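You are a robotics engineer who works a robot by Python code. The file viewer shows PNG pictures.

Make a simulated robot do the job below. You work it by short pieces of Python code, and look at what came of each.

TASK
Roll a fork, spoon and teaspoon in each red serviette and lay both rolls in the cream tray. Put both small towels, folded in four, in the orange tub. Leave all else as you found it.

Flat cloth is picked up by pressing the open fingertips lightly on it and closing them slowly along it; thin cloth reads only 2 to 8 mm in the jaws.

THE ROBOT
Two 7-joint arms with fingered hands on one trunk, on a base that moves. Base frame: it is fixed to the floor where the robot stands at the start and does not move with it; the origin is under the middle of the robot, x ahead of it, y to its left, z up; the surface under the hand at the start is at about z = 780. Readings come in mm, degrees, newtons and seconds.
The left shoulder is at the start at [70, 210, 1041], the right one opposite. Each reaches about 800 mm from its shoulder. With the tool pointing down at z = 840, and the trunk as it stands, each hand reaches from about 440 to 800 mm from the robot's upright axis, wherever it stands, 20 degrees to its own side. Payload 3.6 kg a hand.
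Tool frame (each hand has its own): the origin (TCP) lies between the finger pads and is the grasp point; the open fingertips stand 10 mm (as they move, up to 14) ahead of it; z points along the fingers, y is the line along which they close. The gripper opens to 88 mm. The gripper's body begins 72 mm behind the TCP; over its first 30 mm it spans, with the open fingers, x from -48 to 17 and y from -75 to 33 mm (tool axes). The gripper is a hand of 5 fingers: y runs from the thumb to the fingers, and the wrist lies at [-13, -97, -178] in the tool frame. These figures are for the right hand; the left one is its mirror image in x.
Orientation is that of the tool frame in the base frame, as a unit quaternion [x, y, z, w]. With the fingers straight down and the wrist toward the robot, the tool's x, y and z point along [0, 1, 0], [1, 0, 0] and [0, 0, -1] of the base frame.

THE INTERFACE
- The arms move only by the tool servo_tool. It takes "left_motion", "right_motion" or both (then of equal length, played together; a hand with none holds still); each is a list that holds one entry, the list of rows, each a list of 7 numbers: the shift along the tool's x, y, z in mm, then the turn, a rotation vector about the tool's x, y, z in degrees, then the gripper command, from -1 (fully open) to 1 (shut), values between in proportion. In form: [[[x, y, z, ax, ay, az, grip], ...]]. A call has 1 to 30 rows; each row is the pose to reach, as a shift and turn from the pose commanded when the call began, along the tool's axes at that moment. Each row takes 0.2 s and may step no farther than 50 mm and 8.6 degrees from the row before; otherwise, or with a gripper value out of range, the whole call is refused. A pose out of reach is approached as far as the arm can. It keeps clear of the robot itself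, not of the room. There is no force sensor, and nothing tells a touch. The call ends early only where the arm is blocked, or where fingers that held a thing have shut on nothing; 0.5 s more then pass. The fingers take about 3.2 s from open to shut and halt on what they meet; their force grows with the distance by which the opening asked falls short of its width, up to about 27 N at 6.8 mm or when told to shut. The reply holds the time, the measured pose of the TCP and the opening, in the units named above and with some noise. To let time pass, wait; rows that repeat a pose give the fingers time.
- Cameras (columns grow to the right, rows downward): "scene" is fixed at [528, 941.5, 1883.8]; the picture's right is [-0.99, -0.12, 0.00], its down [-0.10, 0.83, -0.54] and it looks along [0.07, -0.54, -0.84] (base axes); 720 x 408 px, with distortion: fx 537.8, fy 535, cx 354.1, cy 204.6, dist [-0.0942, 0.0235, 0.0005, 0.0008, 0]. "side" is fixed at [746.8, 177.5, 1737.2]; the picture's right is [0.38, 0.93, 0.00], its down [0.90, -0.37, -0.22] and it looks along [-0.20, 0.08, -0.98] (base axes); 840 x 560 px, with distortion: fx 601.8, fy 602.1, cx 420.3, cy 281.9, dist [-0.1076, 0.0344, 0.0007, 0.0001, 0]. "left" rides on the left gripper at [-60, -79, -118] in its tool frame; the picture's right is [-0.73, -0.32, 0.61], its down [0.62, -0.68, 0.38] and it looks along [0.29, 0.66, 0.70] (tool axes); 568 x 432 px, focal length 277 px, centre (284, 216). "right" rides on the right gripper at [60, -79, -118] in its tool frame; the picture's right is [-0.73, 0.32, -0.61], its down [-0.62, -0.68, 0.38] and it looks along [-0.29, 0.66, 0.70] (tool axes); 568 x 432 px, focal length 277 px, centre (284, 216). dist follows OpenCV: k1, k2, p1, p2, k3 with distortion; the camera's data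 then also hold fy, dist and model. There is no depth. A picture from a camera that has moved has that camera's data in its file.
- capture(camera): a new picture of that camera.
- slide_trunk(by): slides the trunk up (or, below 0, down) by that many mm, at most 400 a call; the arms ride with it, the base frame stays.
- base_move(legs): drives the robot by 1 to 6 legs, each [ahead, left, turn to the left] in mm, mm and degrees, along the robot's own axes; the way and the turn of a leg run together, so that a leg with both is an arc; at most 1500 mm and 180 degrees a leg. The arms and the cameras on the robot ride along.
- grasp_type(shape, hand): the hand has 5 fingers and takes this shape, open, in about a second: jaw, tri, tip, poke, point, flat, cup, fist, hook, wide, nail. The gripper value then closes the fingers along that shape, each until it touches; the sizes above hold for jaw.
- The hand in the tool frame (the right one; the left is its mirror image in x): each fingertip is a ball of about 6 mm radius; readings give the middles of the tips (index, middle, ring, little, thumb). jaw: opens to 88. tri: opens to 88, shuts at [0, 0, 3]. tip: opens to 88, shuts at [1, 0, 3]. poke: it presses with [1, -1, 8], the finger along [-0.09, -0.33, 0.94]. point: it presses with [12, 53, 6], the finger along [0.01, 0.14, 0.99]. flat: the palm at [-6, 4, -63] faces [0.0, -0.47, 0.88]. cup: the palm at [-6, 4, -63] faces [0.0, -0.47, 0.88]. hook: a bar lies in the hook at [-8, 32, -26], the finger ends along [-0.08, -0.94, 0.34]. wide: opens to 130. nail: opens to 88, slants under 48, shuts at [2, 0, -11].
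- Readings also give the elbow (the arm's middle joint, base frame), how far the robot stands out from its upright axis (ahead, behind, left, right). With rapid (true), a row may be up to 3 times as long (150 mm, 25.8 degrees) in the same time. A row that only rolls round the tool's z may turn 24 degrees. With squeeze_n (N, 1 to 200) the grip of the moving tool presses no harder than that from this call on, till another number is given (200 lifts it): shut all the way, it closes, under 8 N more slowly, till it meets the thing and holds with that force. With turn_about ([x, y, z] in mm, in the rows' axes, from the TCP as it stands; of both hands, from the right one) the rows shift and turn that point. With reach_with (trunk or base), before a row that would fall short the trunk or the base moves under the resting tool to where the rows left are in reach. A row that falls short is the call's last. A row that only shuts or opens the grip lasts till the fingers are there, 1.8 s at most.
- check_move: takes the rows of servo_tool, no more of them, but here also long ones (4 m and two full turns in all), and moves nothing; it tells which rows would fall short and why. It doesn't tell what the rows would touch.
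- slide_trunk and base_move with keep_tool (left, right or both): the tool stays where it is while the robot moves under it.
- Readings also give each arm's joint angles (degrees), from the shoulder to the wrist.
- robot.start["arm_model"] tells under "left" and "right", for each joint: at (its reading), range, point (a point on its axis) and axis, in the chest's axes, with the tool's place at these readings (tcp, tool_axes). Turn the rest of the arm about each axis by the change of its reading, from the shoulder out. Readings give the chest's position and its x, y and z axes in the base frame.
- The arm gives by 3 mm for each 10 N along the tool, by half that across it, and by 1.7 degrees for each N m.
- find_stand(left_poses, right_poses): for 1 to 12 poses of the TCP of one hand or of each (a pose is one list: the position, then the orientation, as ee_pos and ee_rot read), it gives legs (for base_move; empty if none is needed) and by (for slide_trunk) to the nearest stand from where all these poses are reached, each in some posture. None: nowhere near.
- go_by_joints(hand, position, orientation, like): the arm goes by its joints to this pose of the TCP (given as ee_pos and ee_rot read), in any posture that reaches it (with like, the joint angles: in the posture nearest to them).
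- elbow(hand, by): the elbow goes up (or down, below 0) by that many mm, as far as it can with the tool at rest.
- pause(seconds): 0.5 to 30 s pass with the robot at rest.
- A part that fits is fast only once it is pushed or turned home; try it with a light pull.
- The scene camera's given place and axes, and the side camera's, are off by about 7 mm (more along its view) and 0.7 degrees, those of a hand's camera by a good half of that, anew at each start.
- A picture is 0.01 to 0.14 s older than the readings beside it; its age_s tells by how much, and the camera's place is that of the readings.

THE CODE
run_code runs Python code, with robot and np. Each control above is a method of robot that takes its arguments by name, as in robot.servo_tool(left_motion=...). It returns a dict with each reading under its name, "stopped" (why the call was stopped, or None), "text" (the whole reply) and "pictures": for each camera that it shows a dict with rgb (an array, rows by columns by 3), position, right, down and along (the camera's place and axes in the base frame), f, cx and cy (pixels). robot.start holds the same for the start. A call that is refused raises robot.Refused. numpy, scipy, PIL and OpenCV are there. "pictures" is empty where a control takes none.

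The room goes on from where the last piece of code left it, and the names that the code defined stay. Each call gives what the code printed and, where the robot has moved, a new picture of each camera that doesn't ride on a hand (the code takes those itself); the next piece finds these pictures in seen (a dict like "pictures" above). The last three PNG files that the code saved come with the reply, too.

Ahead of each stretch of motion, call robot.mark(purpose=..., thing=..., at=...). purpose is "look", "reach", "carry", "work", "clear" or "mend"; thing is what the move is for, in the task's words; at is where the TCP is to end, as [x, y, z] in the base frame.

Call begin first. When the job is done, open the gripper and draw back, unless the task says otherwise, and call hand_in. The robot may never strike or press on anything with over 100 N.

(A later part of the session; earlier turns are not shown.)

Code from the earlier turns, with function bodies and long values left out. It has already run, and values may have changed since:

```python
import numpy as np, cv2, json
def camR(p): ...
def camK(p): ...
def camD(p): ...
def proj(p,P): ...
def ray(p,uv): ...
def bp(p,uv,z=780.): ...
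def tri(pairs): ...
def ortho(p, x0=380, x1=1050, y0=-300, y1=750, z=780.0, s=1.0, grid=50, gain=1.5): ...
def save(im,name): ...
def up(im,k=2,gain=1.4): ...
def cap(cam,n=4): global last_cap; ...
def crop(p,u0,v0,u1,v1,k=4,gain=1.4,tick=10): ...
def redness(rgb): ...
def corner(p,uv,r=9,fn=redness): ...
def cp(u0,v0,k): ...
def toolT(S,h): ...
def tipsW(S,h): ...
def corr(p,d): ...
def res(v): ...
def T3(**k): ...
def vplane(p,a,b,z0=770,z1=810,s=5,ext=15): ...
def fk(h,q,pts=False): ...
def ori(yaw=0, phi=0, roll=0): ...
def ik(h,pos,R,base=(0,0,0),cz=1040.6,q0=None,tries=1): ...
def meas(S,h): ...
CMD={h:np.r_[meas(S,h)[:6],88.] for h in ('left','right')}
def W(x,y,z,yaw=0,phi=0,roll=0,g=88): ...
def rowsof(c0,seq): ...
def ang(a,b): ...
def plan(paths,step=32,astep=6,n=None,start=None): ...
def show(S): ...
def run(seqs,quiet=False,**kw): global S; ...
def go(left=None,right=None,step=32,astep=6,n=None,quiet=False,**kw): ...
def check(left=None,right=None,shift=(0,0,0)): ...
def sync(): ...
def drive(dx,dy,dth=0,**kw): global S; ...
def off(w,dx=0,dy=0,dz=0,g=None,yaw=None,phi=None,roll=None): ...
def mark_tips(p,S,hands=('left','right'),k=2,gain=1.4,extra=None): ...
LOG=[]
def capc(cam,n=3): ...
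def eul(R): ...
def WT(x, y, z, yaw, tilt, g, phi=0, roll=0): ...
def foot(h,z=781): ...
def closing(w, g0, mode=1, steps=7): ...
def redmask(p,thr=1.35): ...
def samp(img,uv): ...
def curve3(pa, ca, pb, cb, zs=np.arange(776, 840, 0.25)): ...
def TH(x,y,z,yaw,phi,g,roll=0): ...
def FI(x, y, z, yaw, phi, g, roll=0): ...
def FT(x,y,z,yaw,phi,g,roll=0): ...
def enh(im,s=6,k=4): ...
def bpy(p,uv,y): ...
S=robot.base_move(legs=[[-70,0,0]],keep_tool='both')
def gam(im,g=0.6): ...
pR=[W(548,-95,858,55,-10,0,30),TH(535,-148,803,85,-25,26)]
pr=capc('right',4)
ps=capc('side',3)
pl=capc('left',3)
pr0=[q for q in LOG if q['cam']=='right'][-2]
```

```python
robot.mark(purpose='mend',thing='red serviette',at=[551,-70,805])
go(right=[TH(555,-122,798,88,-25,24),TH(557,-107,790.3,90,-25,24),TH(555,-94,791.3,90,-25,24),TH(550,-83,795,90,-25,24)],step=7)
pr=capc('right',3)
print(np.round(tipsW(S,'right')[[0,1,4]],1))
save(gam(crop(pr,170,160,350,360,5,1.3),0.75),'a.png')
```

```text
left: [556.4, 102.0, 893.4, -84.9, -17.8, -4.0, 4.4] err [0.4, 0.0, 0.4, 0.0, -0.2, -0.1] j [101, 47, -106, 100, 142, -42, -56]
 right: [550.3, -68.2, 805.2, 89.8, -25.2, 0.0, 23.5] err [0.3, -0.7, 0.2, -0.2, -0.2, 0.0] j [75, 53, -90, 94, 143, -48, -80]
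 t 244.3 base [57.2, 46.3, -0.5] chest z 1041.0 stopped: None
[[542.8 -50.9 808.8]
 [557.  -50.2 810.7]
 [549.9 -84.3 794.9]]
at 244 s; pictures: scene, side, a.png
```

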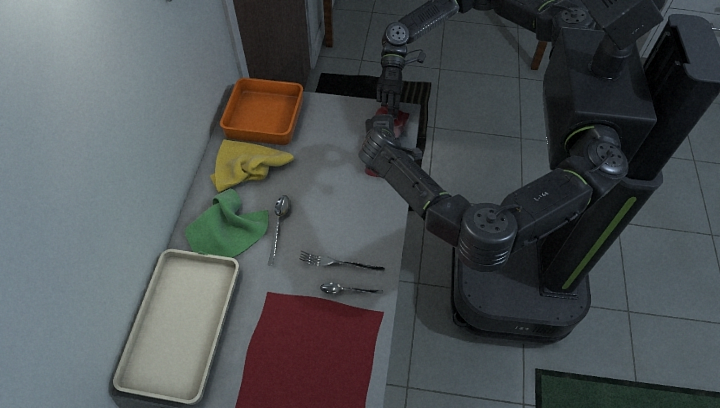

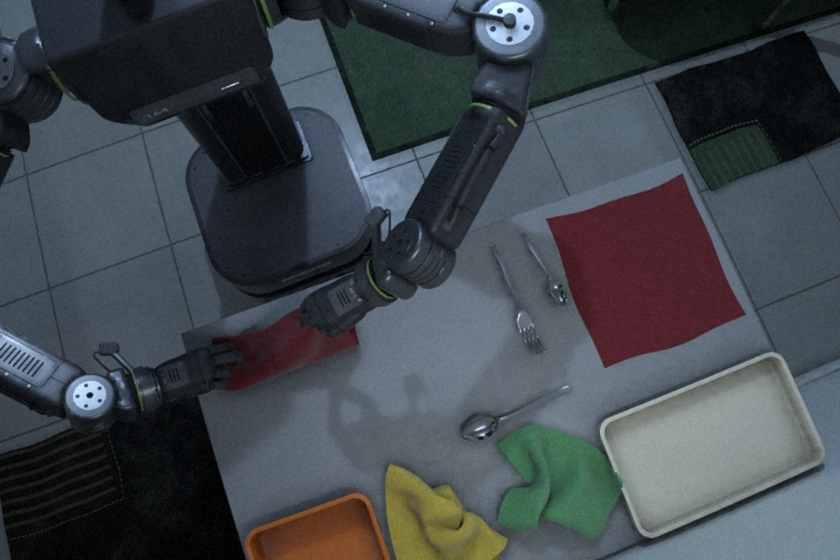

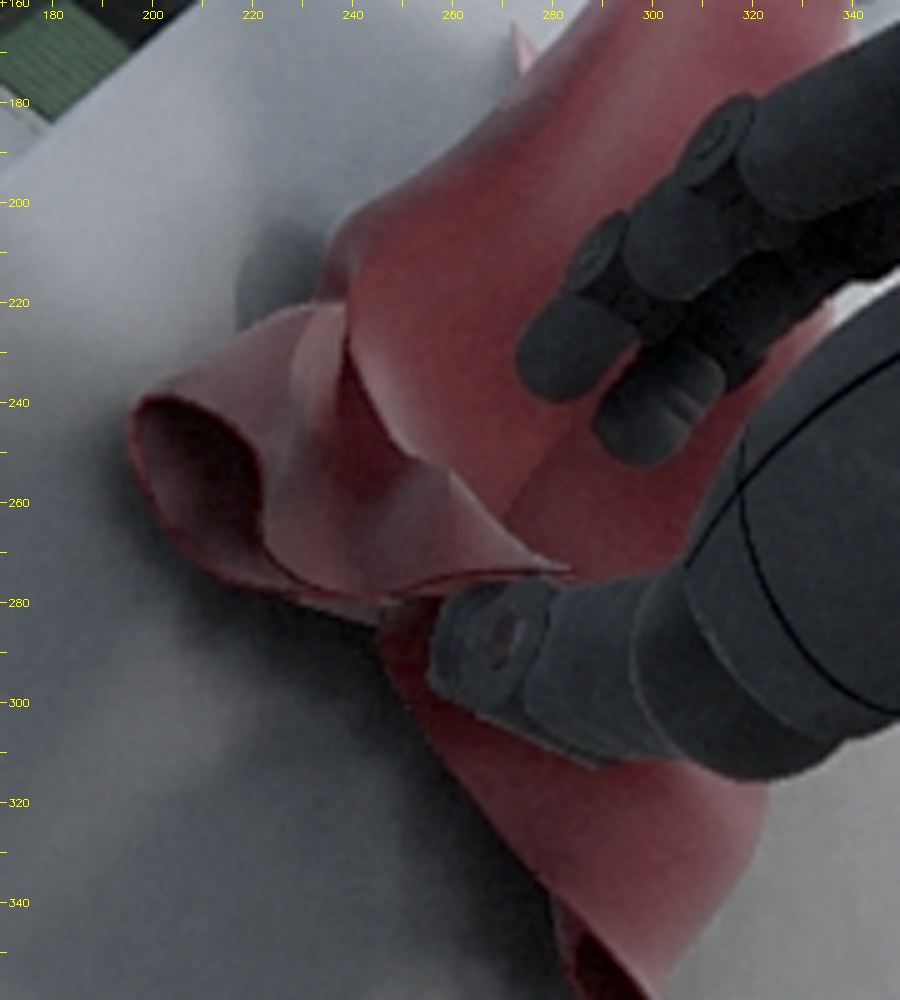

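```python
go(right=[TH(549,-80,798,90,-25,15),TH(548,-78,800,90,-25,7),TH(548,-78,801,90,-25,0),TH(548,-78,801,90,-25,0)],n=[3,3,3,4],squeeze_n=6)
print(S['right_fingertips'])
pr=capc('right',2); save(gam(crop(pr,170,160,350,360,5,1.3),0.75),'a.png')
```

```text
left: [556.4, 101.9, 893.4, -84.9, -17.8, -4.0, 4.4] err [0.4, -0.1, 0.4, 0.0, -0.2, -0.1] j [101, 47, -106, 100, 142, -42, -56]
 right: [548.5, -73.9, 806.3, 89.8, -25.2, 0.0, 8.3] err [0.5, -0.6, 0.4, -0.2, -0.2, 0.0] j [75, 54, -90, 94, 143, -49, -81]
 t 248.1 base [57.2, 46.3, -0.5] chest z 1041.0 stopped: None
[[7.0, 7.0, 2.0], [-7.7, 6.2, 1.8], [-20.9, -3.9, -55.5], [-30.9, -4.0, -57.7], [-0.1, -3.2, 0.4]]
at 248 s; pictures: scene, side, a.png
```

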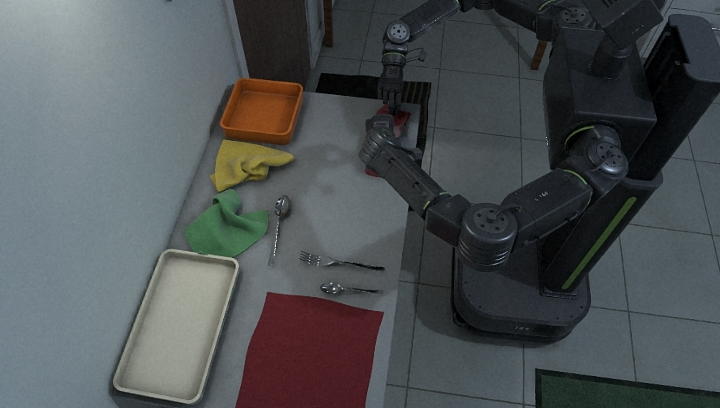

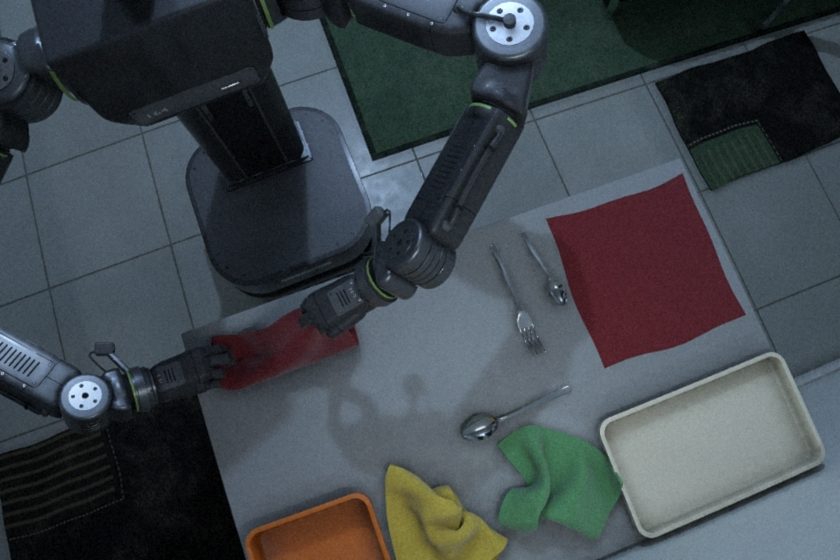

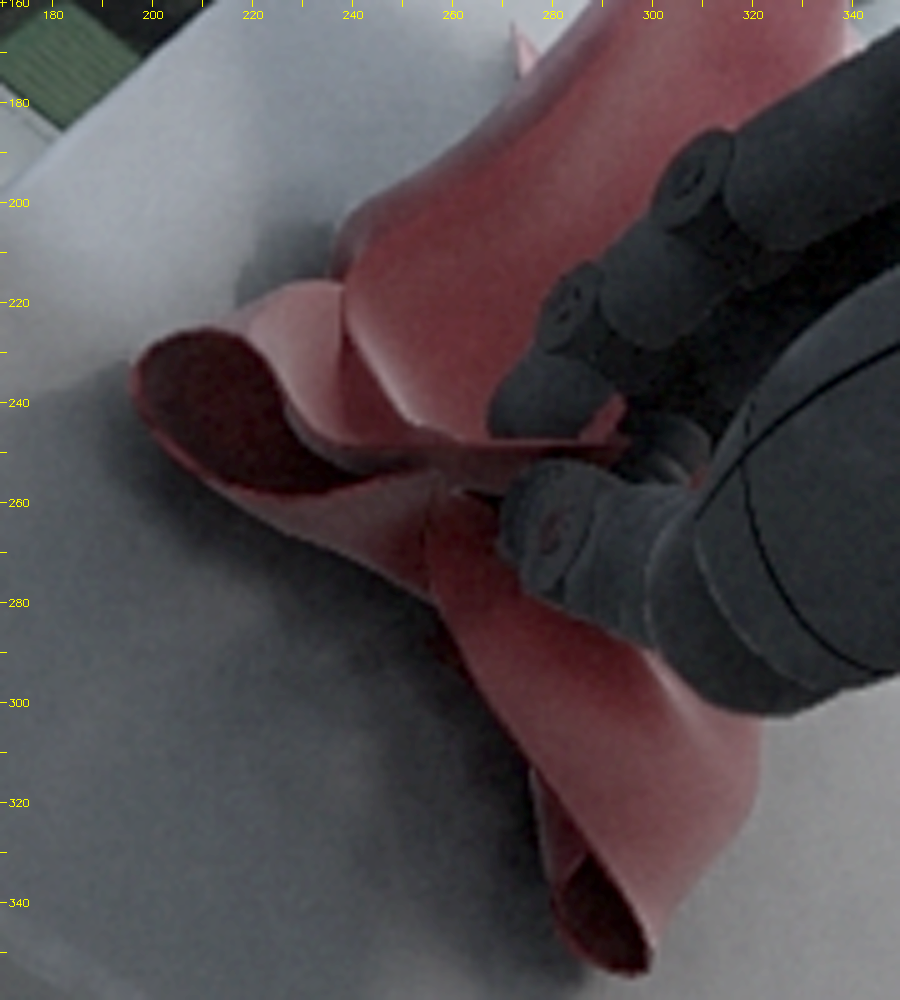

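```python
pL=[WT(575,102,903,-82,0,0,-18),WT(625,100,912,-72,0,0,-18),WT(690,98,878,-62,-3,0,-18),WT(728,96,812,-55,-5,0,-18)]
pR=[WT(560,-92,880,84,0,0,-22),WT(622,-108,915,72,0,0,-20),WT(695,-112,880,62,-3,0,-18),WT(738,-114,812,55,-5,0,-18)]
check(left=pL,right=pR)
robot.mark(purpose='mend',thing='red serviette',at=[738,-114,812])
try: go(left=pL[:2],right=pR[:2],step=16,astep=5)
except Exception as e: print(e)
pl=capc('left',2); pr=capc('right',2)
save(gam(up(pl['rgb'],2,1.3),0.75),'a.png'); save(gam(up(pr['rgb'],2,1.3),0.75),'b.png')
```

```text
every row is in reach
left fingertips at the last pose, as now bent (base frame): [[726.0, 87.0, 812.0], [737.0, 95.0, 813.0], [729.0, 124.0, 864.0], [736.0, 132.0, 868.0], [725.0, 98.0, 810.0]]
right fingertips at the last pose, as now bent (base frame): [[736.0, -104.0, 813.0], [749.0, -113.0, 814.0], [739.0, -143.0, 864.0], [746.0, -150.0, 868.0], [736.0, -117.0, 811.0]]
 left: [625.2, 99.6, 912.2, -72.2, -17.9, -0.0, 4.2] err [0.2, -0.4, 0.2, -0.2, 0.1, -0.0] j [105, 42, -110, 92, 138, -34, -47]
 right: [622.0, -108.8, 915.1, 72.1, -20.0, 0.0, 8.3] err [-0.0, -0.8, 0.1, 0.1, -0.0, 0.0] j [93, 54, -93, 90, 135, -48, -55]
 t 252.2 base [57.2, 46.3, -0.5] chest z 1041.8 stopped: None
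at 252 s; pictures: scene, side, a.png, b.png
```

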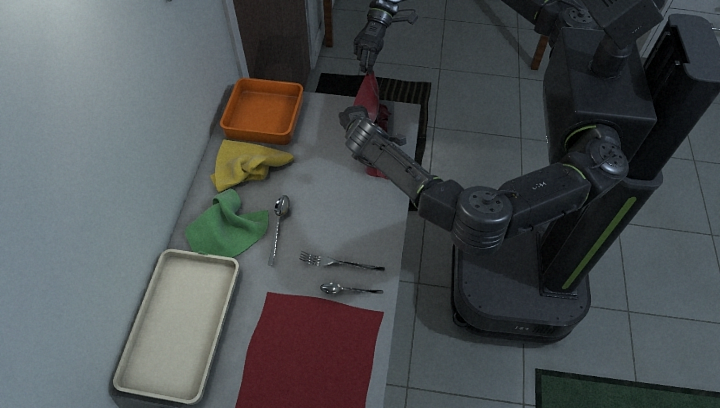

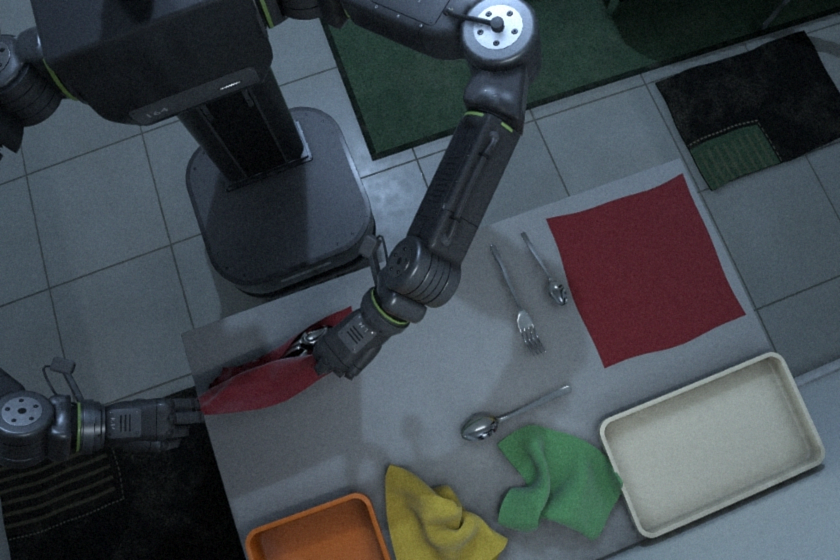

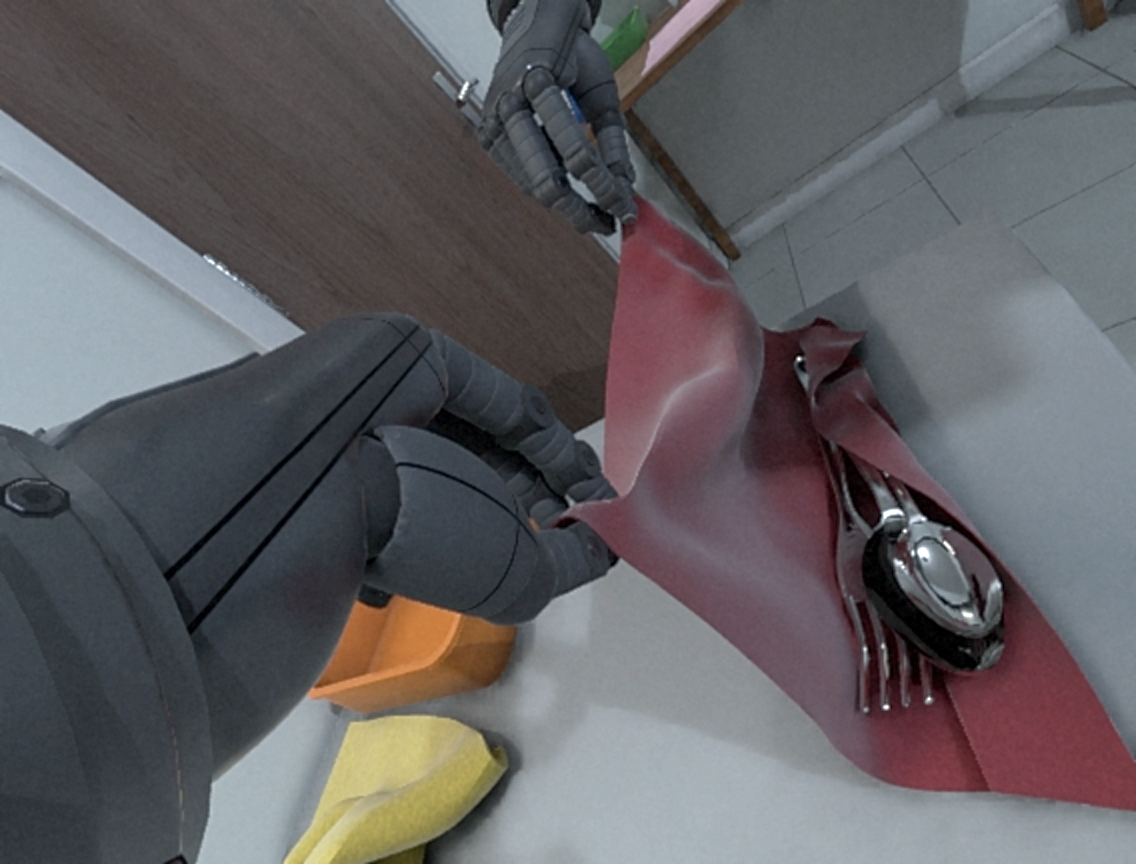

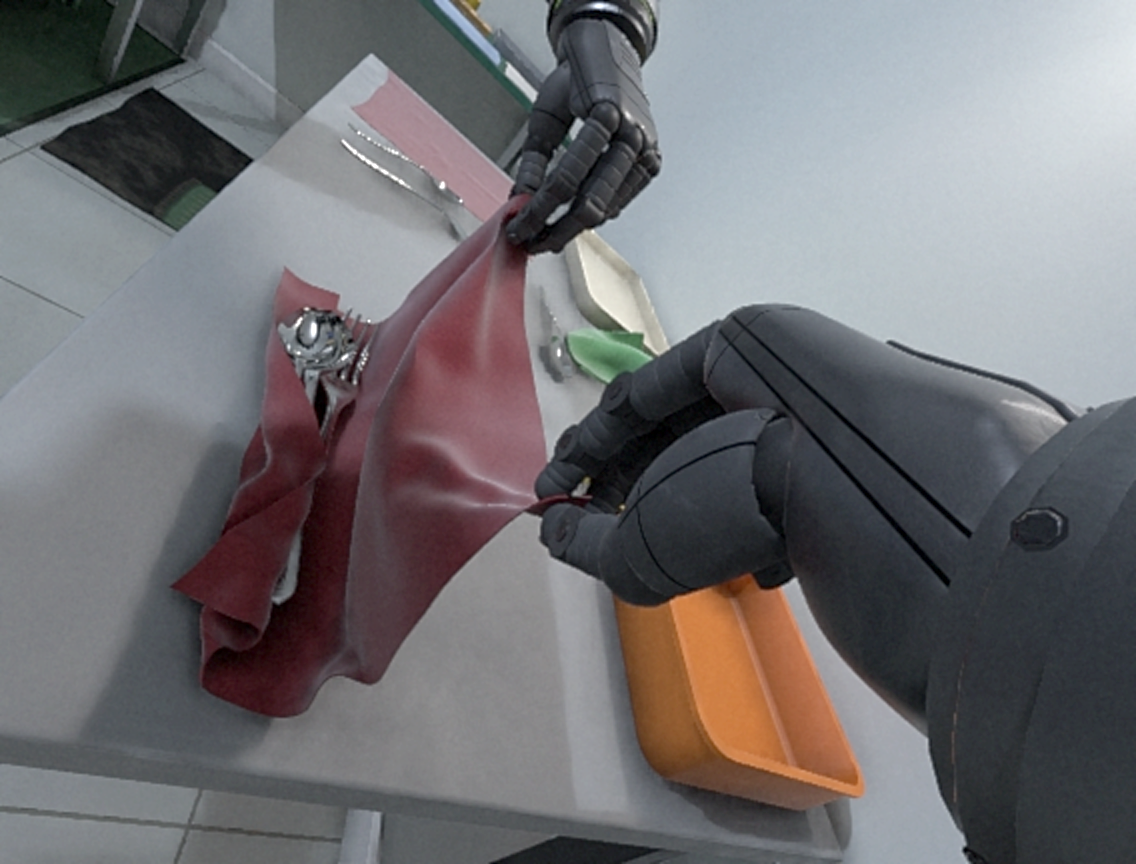

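```python
pL=[WT(575,100,908,-76,-10,0,-18),WT(522,101,870,-80,-22,0,-18),WT(492,102,812,-82,-30,0,-18)]
pR=[WT(565,-108,912,76,-10,0,-20),WT(506,-107,870,80,-20,0,-20),WT(470,-106,808,82,-26,0,-20)]
check(left=pL,right=pR)
robot.mark(purpose='work',thing='red serviette',at=[492,102,812])
try: go(left=pL,right=pR,step=15,astep=5)
except Exception as e: print(e)
pl=capc('left',2); pr=capc('right',2); ps=capc('side',3)
save(gam(up(pl['rgb'],2,1.3),0.75),'a.png'); save(gam(up(pr['rgb'],2,1.3),0.75),'b.png'); save(enh(ortho(ps,440,640,-150,160,800,4,20),12,2.5),'c.png')
```

```text
every row is in reach
left fingertips at the last pose, as now bent (base frame): [[487.0, 94.0, 809.0], [499.0, 96.0, 816.0], [482.0, 124.0, 865.0], [488.0, 128.0, 873.0], [492.0, 105.0, 809.0]]
right fingertips at the last pose, as now bent (base frame): [[464.0, -98.0, 806.0], [478.0, -100.0, 813.0], [464.0, -132.0, 861.0], [471.0, -134.0, 869.0], [470.0, -109.0, 807.0]]
 left: [492.1, 101.8, 812.3, -81.0, -22.4, 29.7, 4.2] err [0.1, -0.2, 0.3, -0.2, 0.2, -0.0] j [116, 46, -146, 130, 128, 18, -73]
 right: [470.1, -106.8, 808.0, 81.3, -23.9, -25.8, 8.3] err [0.1, -0.8, 0.0, 0.2, -0.1, -0.1] j [74, 79, -98, 129, 125, -17, -87]
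 t 255.5 base [57.2, 46.3, -0.5] chest z 1041.6 stopped: None
at 256 s; pictures: scene, side, a.png, b.png, c.png
```

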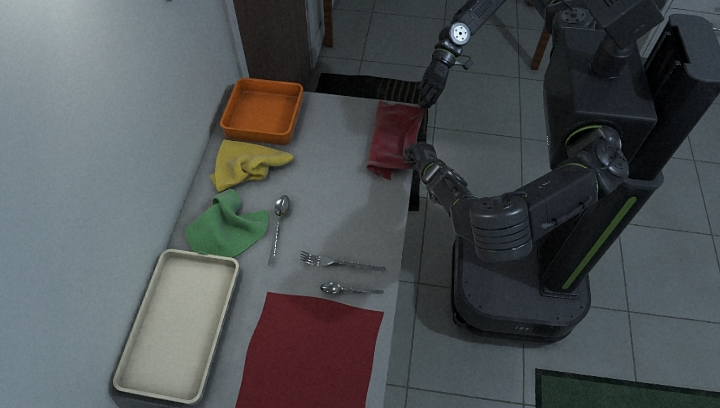

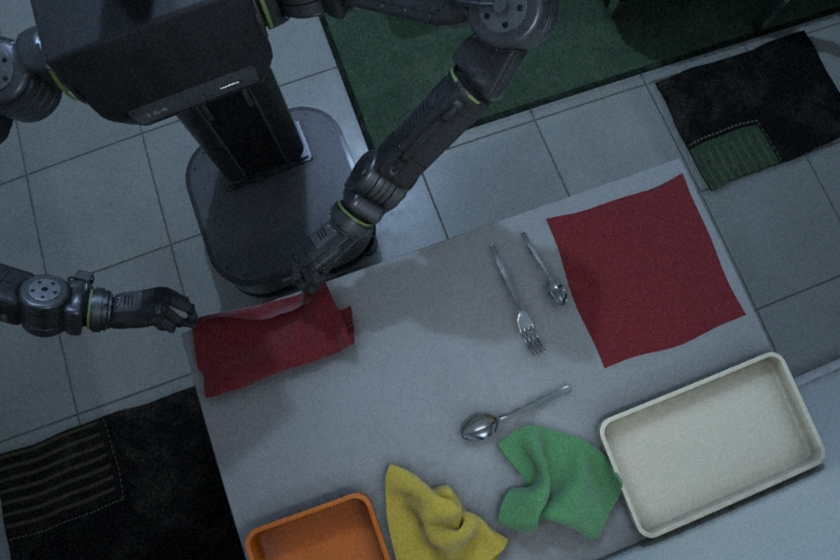

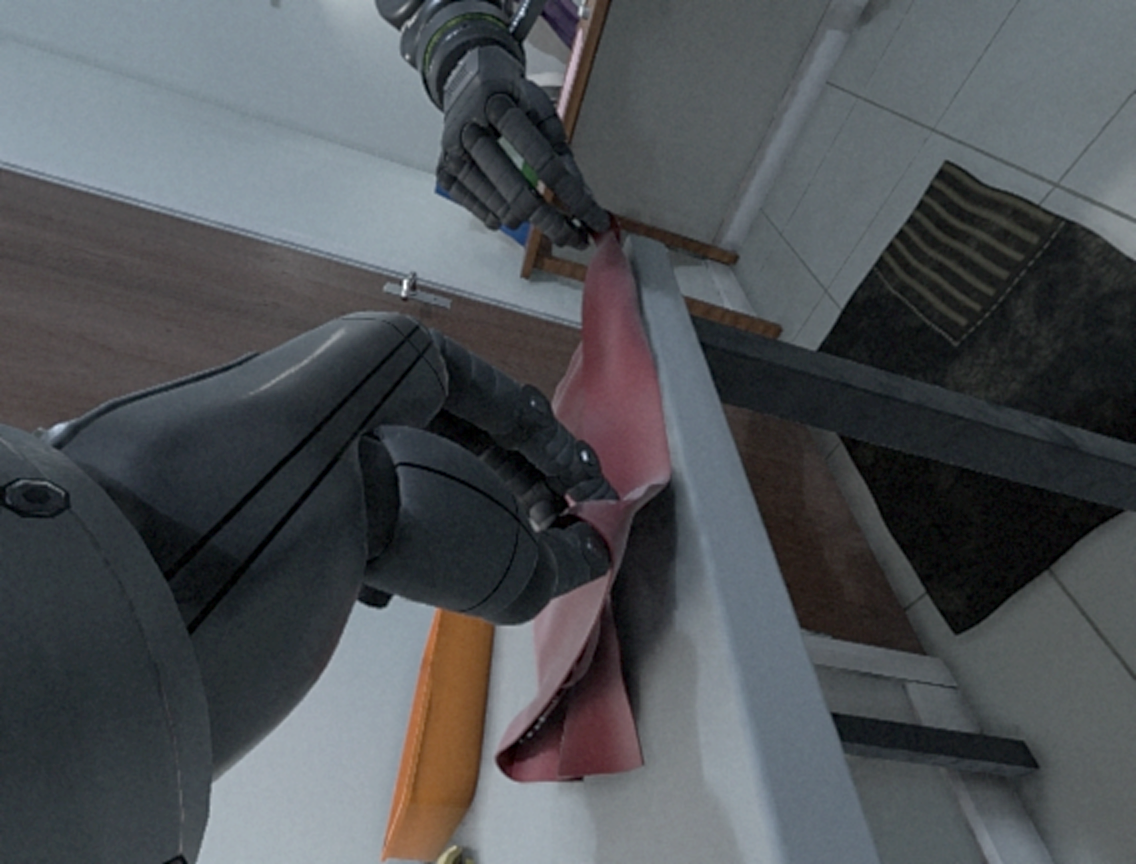

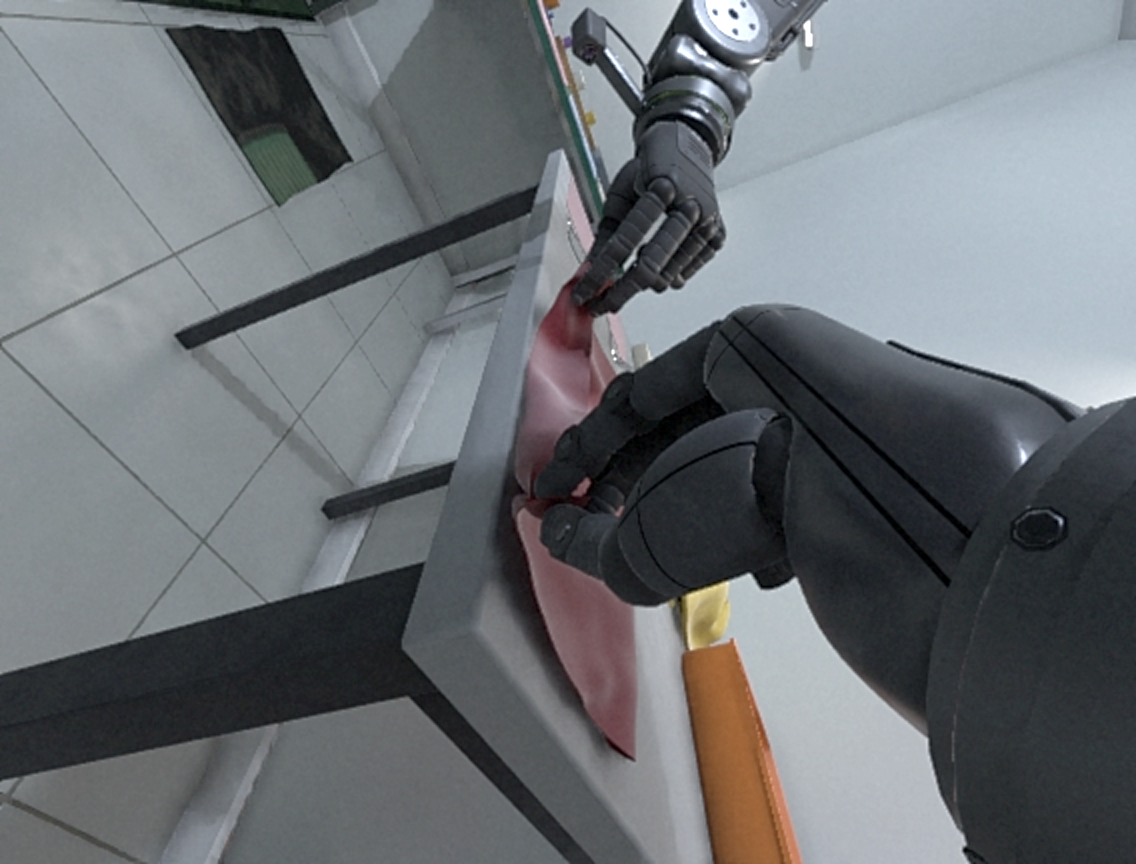

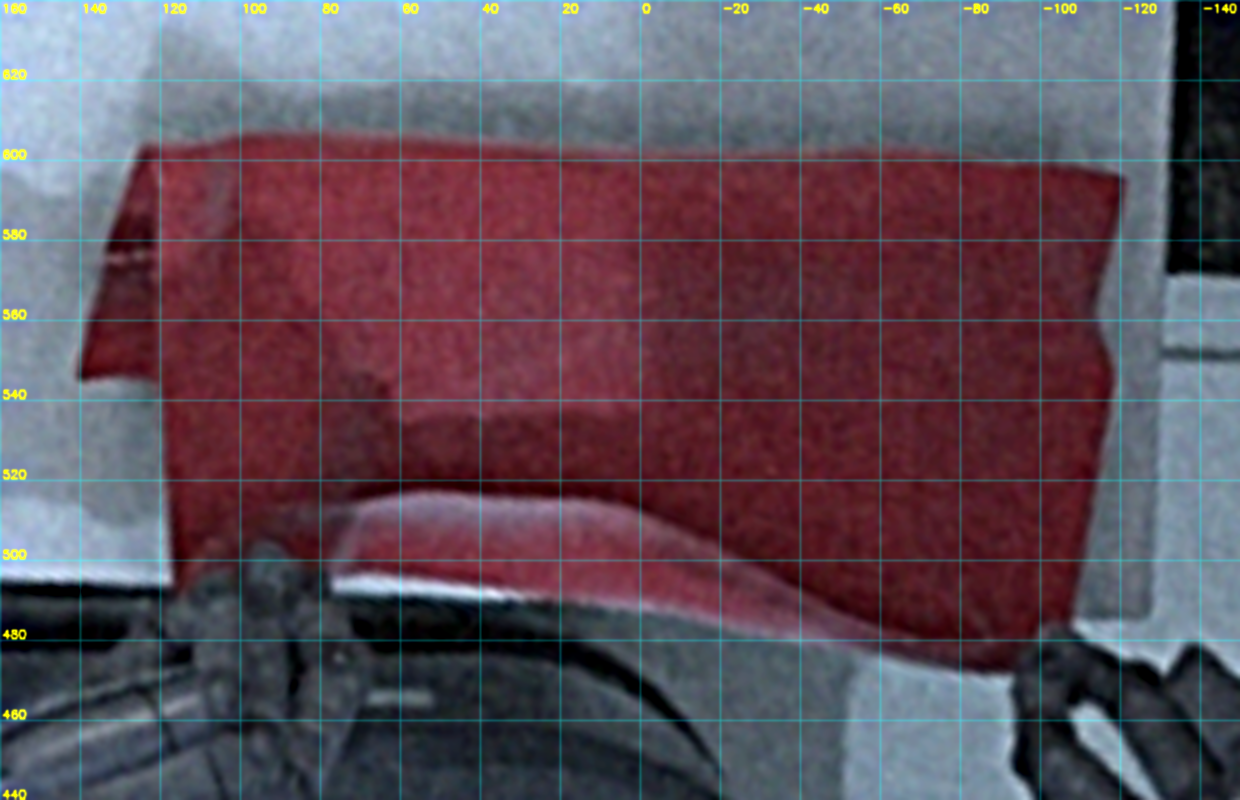

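```python
l=CMD['left'].copy(); r=CMD['right'].copy()
pL=[off(l,dx=-4,dz=-8,g=10),off(l,dx=-18,dy=-6,dz=-12,g=24),off(l,dx=-38,dy=-6,dz=-12,g=28)]
pR=[off(r,dx=-3,dz=-6,g=0),off(r,dx=-5,dz=-9,g=0),off(r,dx=-6,dz=-10,g=0)]
check(left=pL,right=pR)
robot.mark(purpose='clear',thing='red serviette',at=[454,96,800])
try: go(left=pL,right=pR,n=[2,3,3])
except Exception as e: print(e)
pl=capc('left',2); pr=capc('right',2); ps=capc('side',3)
save(gam(up(pl['rgb'],2,1.3),0.75),'a.png'); save(gam(up(pr['rgb'],2,1.3),0.75),'b.png'); save(enh(ortho(ps,440,640,-150,160,795,4,20),12,2.5),'c.png')
```

```text
every row is in reach
left fingertips at the last pose, as now bent (base frame): [[449.0, 88.0, 797.0], [461.0, 90.0, 804.0], [444.0, 118.0, 853.0], [450.0, 122.0, 861.0], [454.0, 99.0, 797.0]]
right fingertips at the last pose, as now bent (base frame): [[458.0, -98.0, 796.0], [472.0, -100.0, 803.0], [458.0, -132.0, 851.0], [465.0, -134.0, 859.0], [464.0, -109.0, 797.0]]
 left: [453.8, 95.6, 800.1, -80.9, -22.3, 29.5, 26.2] err [-0.2, -0.4, 0.1, -0.1, 0.3, -0.2] j [113, 47, -147, 137, 138, 24, -88]
 right: [464.3, -106.5, 798.1, 81.2, -24.0, -25.8, 8.3] err [0.3, -0.5, 0.1, 0.1, -0.1, -0.0] j [72, 79, -98, 129, 125, -16, -89]
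 t 257.8 base [57.2, 46.3, -0.5] chest z 1041.6 stopped: None
at 258 s; pictures: scene, side, a.png, b.png, c.png
```

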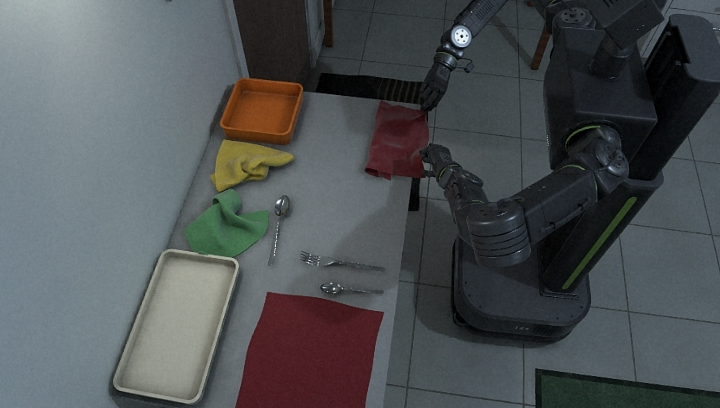

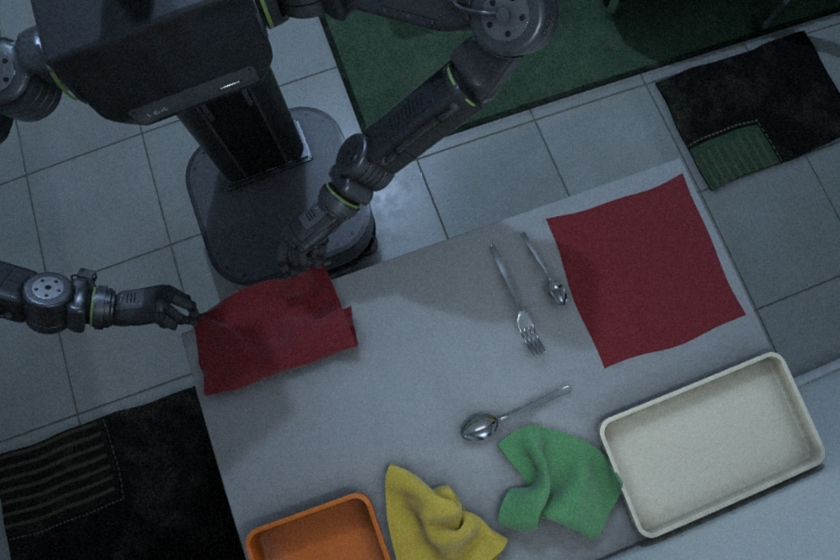

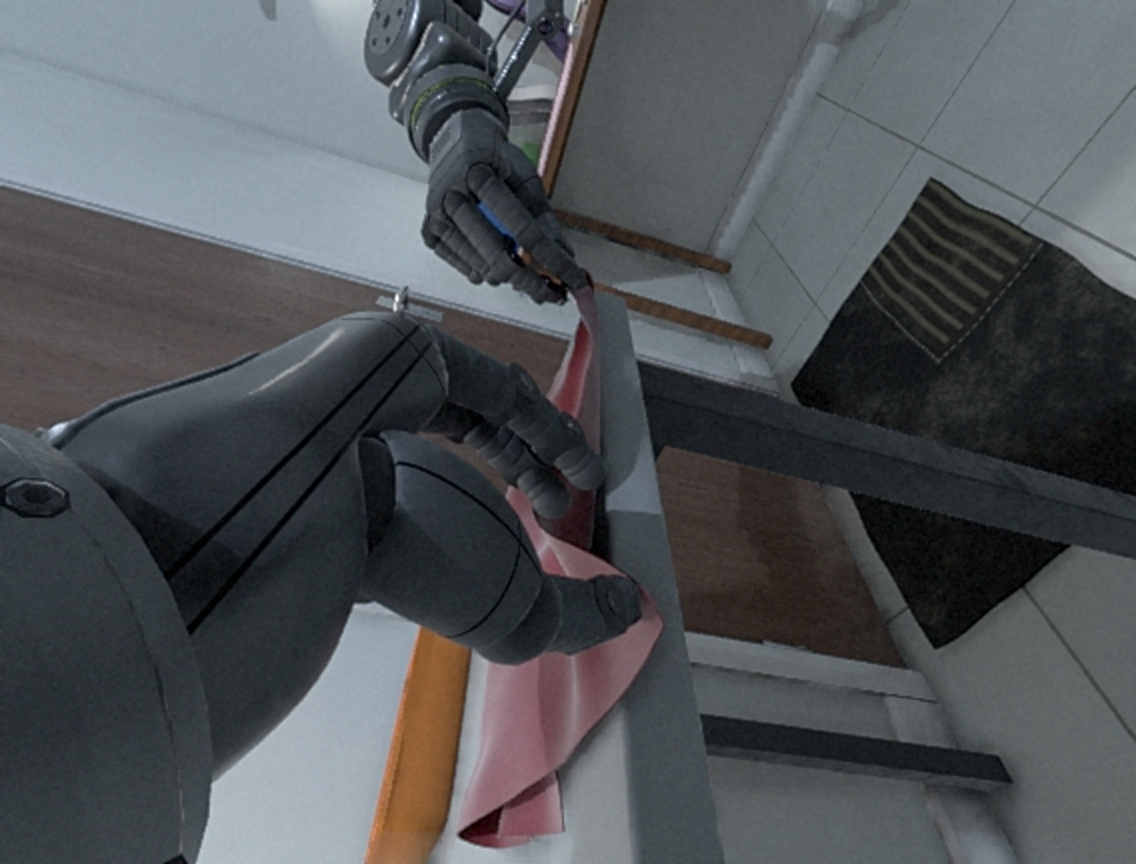

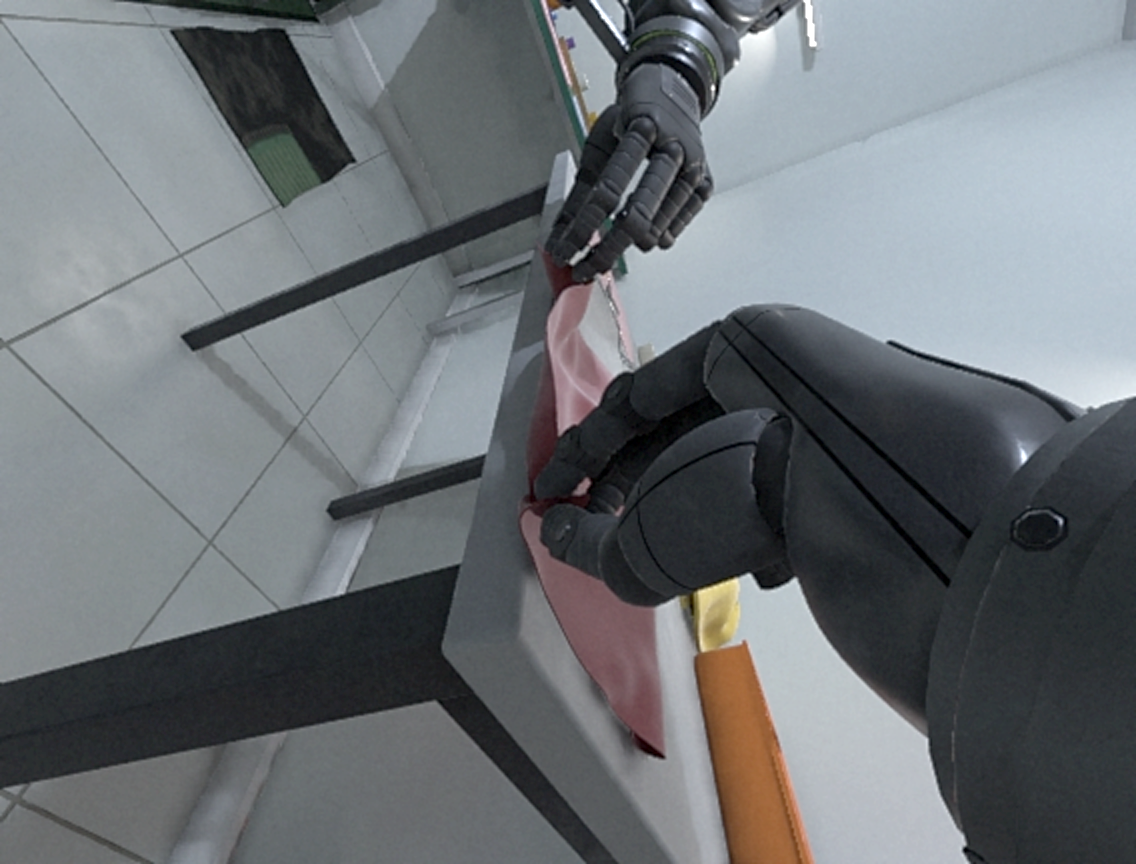

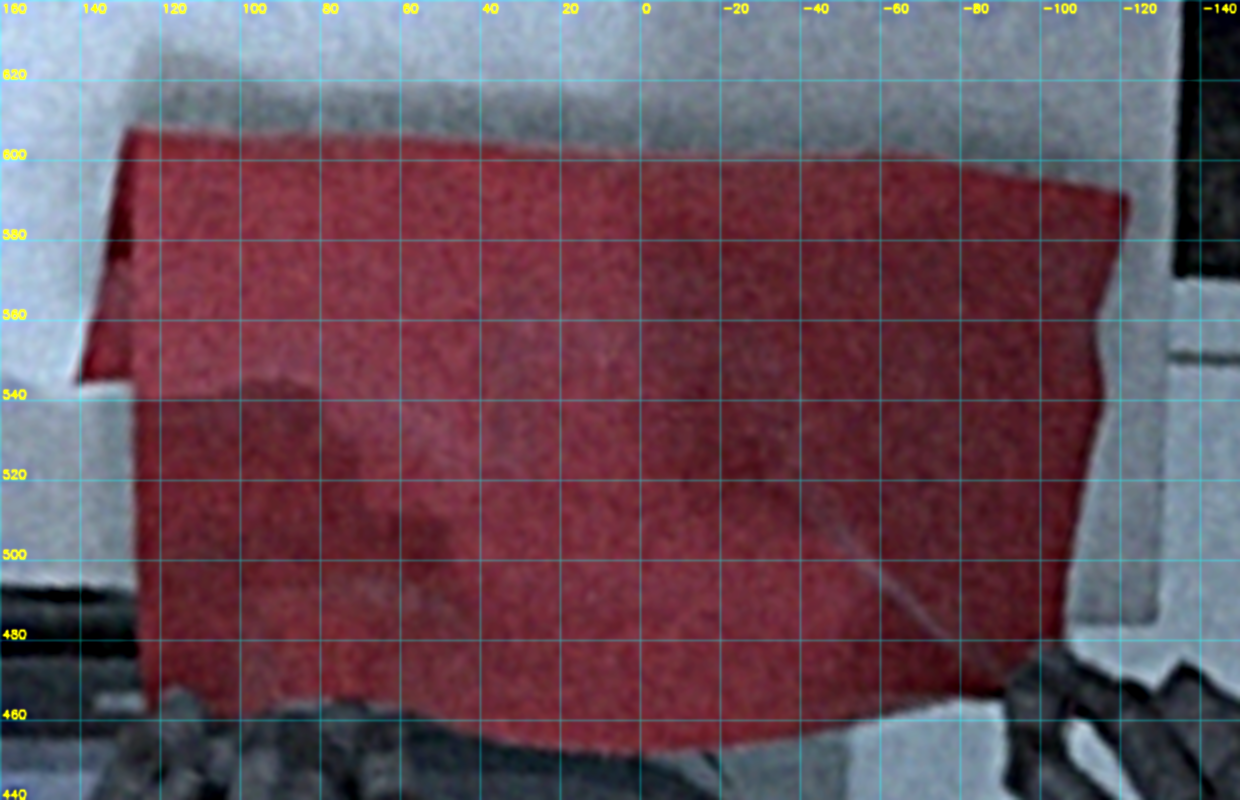

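```python
Ls=[q for q in LOG if q['cam']=='left' and 251<q['t']<253][0]; Rs=[q for q in LOG if q['cam']=='right' and 251<q['t']<253][0]
save(gam(crop(Ls,380,150,530,380,5,1.3),0.75),'a.png'); save(gam(crop(Rs,80,125,200,345,5,1.3),0.75),'b.png')
save(ortho(Ls,520,640,-130,150,792,4,20,1.8),'c.png')
print('spoon root',tri([(Ls,(452,262)),(Rs,(156,188))]))
print('tine',tri([(Ls,(432.5,355.5)),(Rs,(186,160))]), tri([(Ls,(465,351)),(Rs,(170,156))]))
```

```text
spoon root (array([571.76127272,  45.13666732, 793.95414028]), [np.float64(2.6873228225566854), np.float64(2.687322822556534)])
tine (array([596.68915655, 113.15820676, 802.53386521]), [np.float64(1.375738008913277), np.float64(1.3757380089133917)]) (array([578.60723025, 111.15675117, 796.53508038]), [np.float64(1.438612848303889), np.float64(1.4386128483041125)])
at 258 s; pictures: a.png, b.png, c.png
```

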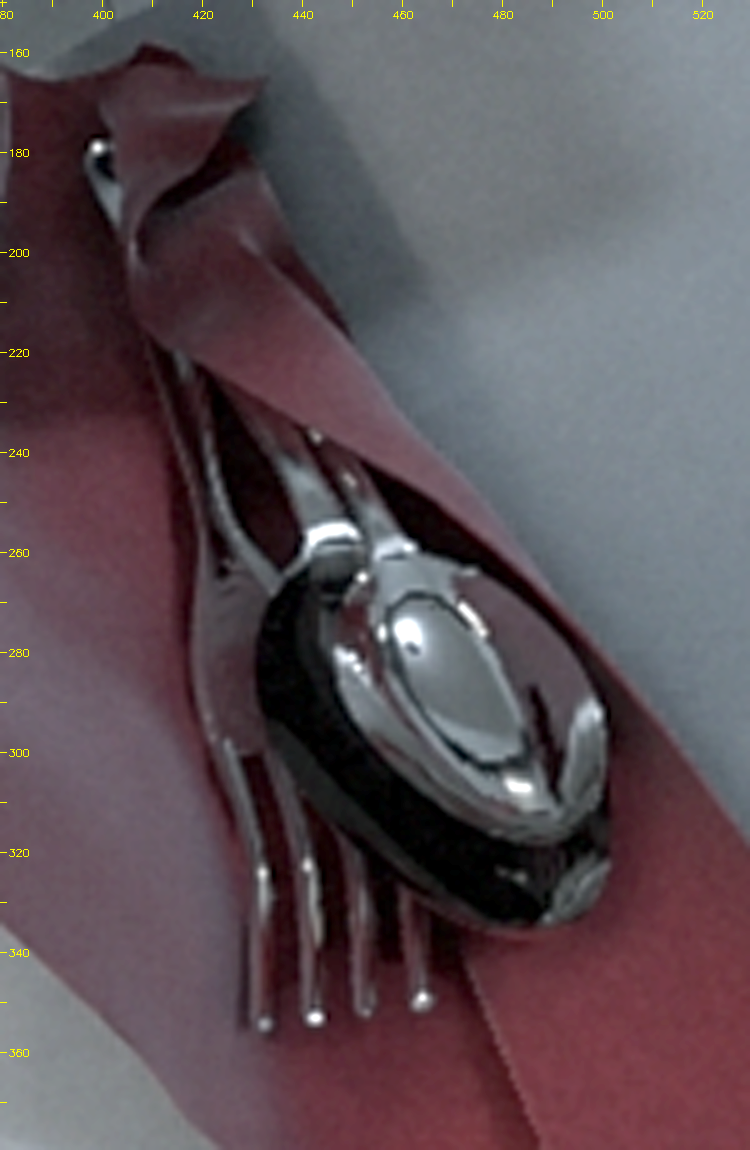

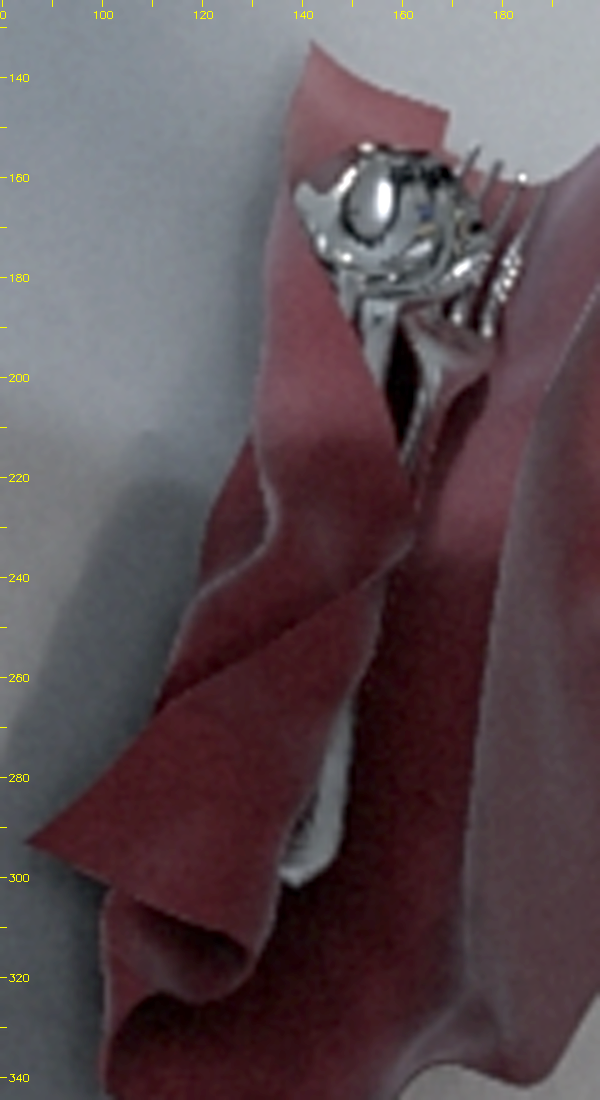

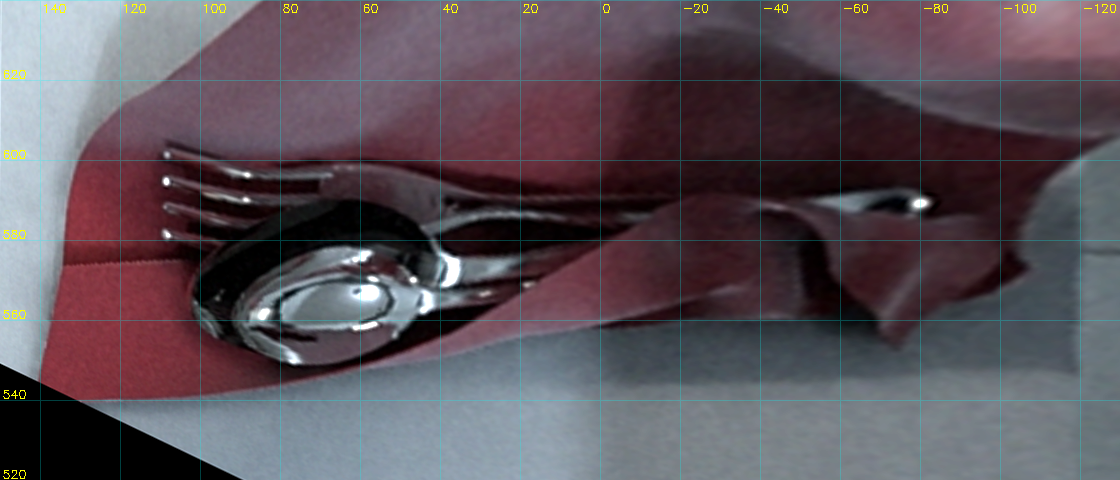

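```python
def lg(cam,t): return min([q for q in LOG if q['cam']==cam],key=lambda q:abs(q['t']-t))
print(tri([(lg('left',235.1),(427.5,396)),(lg('right',235.1),(73.5,68.5))]))
print(tri([(lg('left',255.5),(321,382.5)),(lg('side',255.5),proj(lg('side',255.5),[[544.5,140.5,800]])[0])]))
print(tri([(lg('left',257.8),(282,416)),(ps,proj(ps,[[544,141,795]])[0])]))
print('Z end',tri([(lg('left',235.1),(369,401)),(lg('right',235.1),(126,71))]))
pc=capc('scene',6); ps=capc('side',6); pl=capc('left',6)
save(gam(crop(pc,358,150,418,190,16,1.5)),'a.png'); save(gam(crop(lg('left',255.5),240,290,340,400,8,1.3)),'b.png'); save(gam(crop(pl,220,330,320,432,8,1.3)),'c.png')
```

```text
(array([539.64920732, 139.8186933 , 784.59958735]), [np.float64(0.7891414180473116), np.float64(0.7891414180474038)])
(array([539.97605489, 138.84891024, 780.51783533]), [np.float64(0.9715521139685078), np.float64(0.9715521139684568)])
(array([540.30649364, 139.03655582, 779.57348357]), [np.float64(1.4494423175797124), np.float64(1.449442317579714)])
Z end (array([574.52464216, 134.34752179, 789.41332595]), [np.float64(0.04030083222440695), np.float64(0.04030083222446926)])
at 258 s; pictures: a.png, b.png, c.png
```

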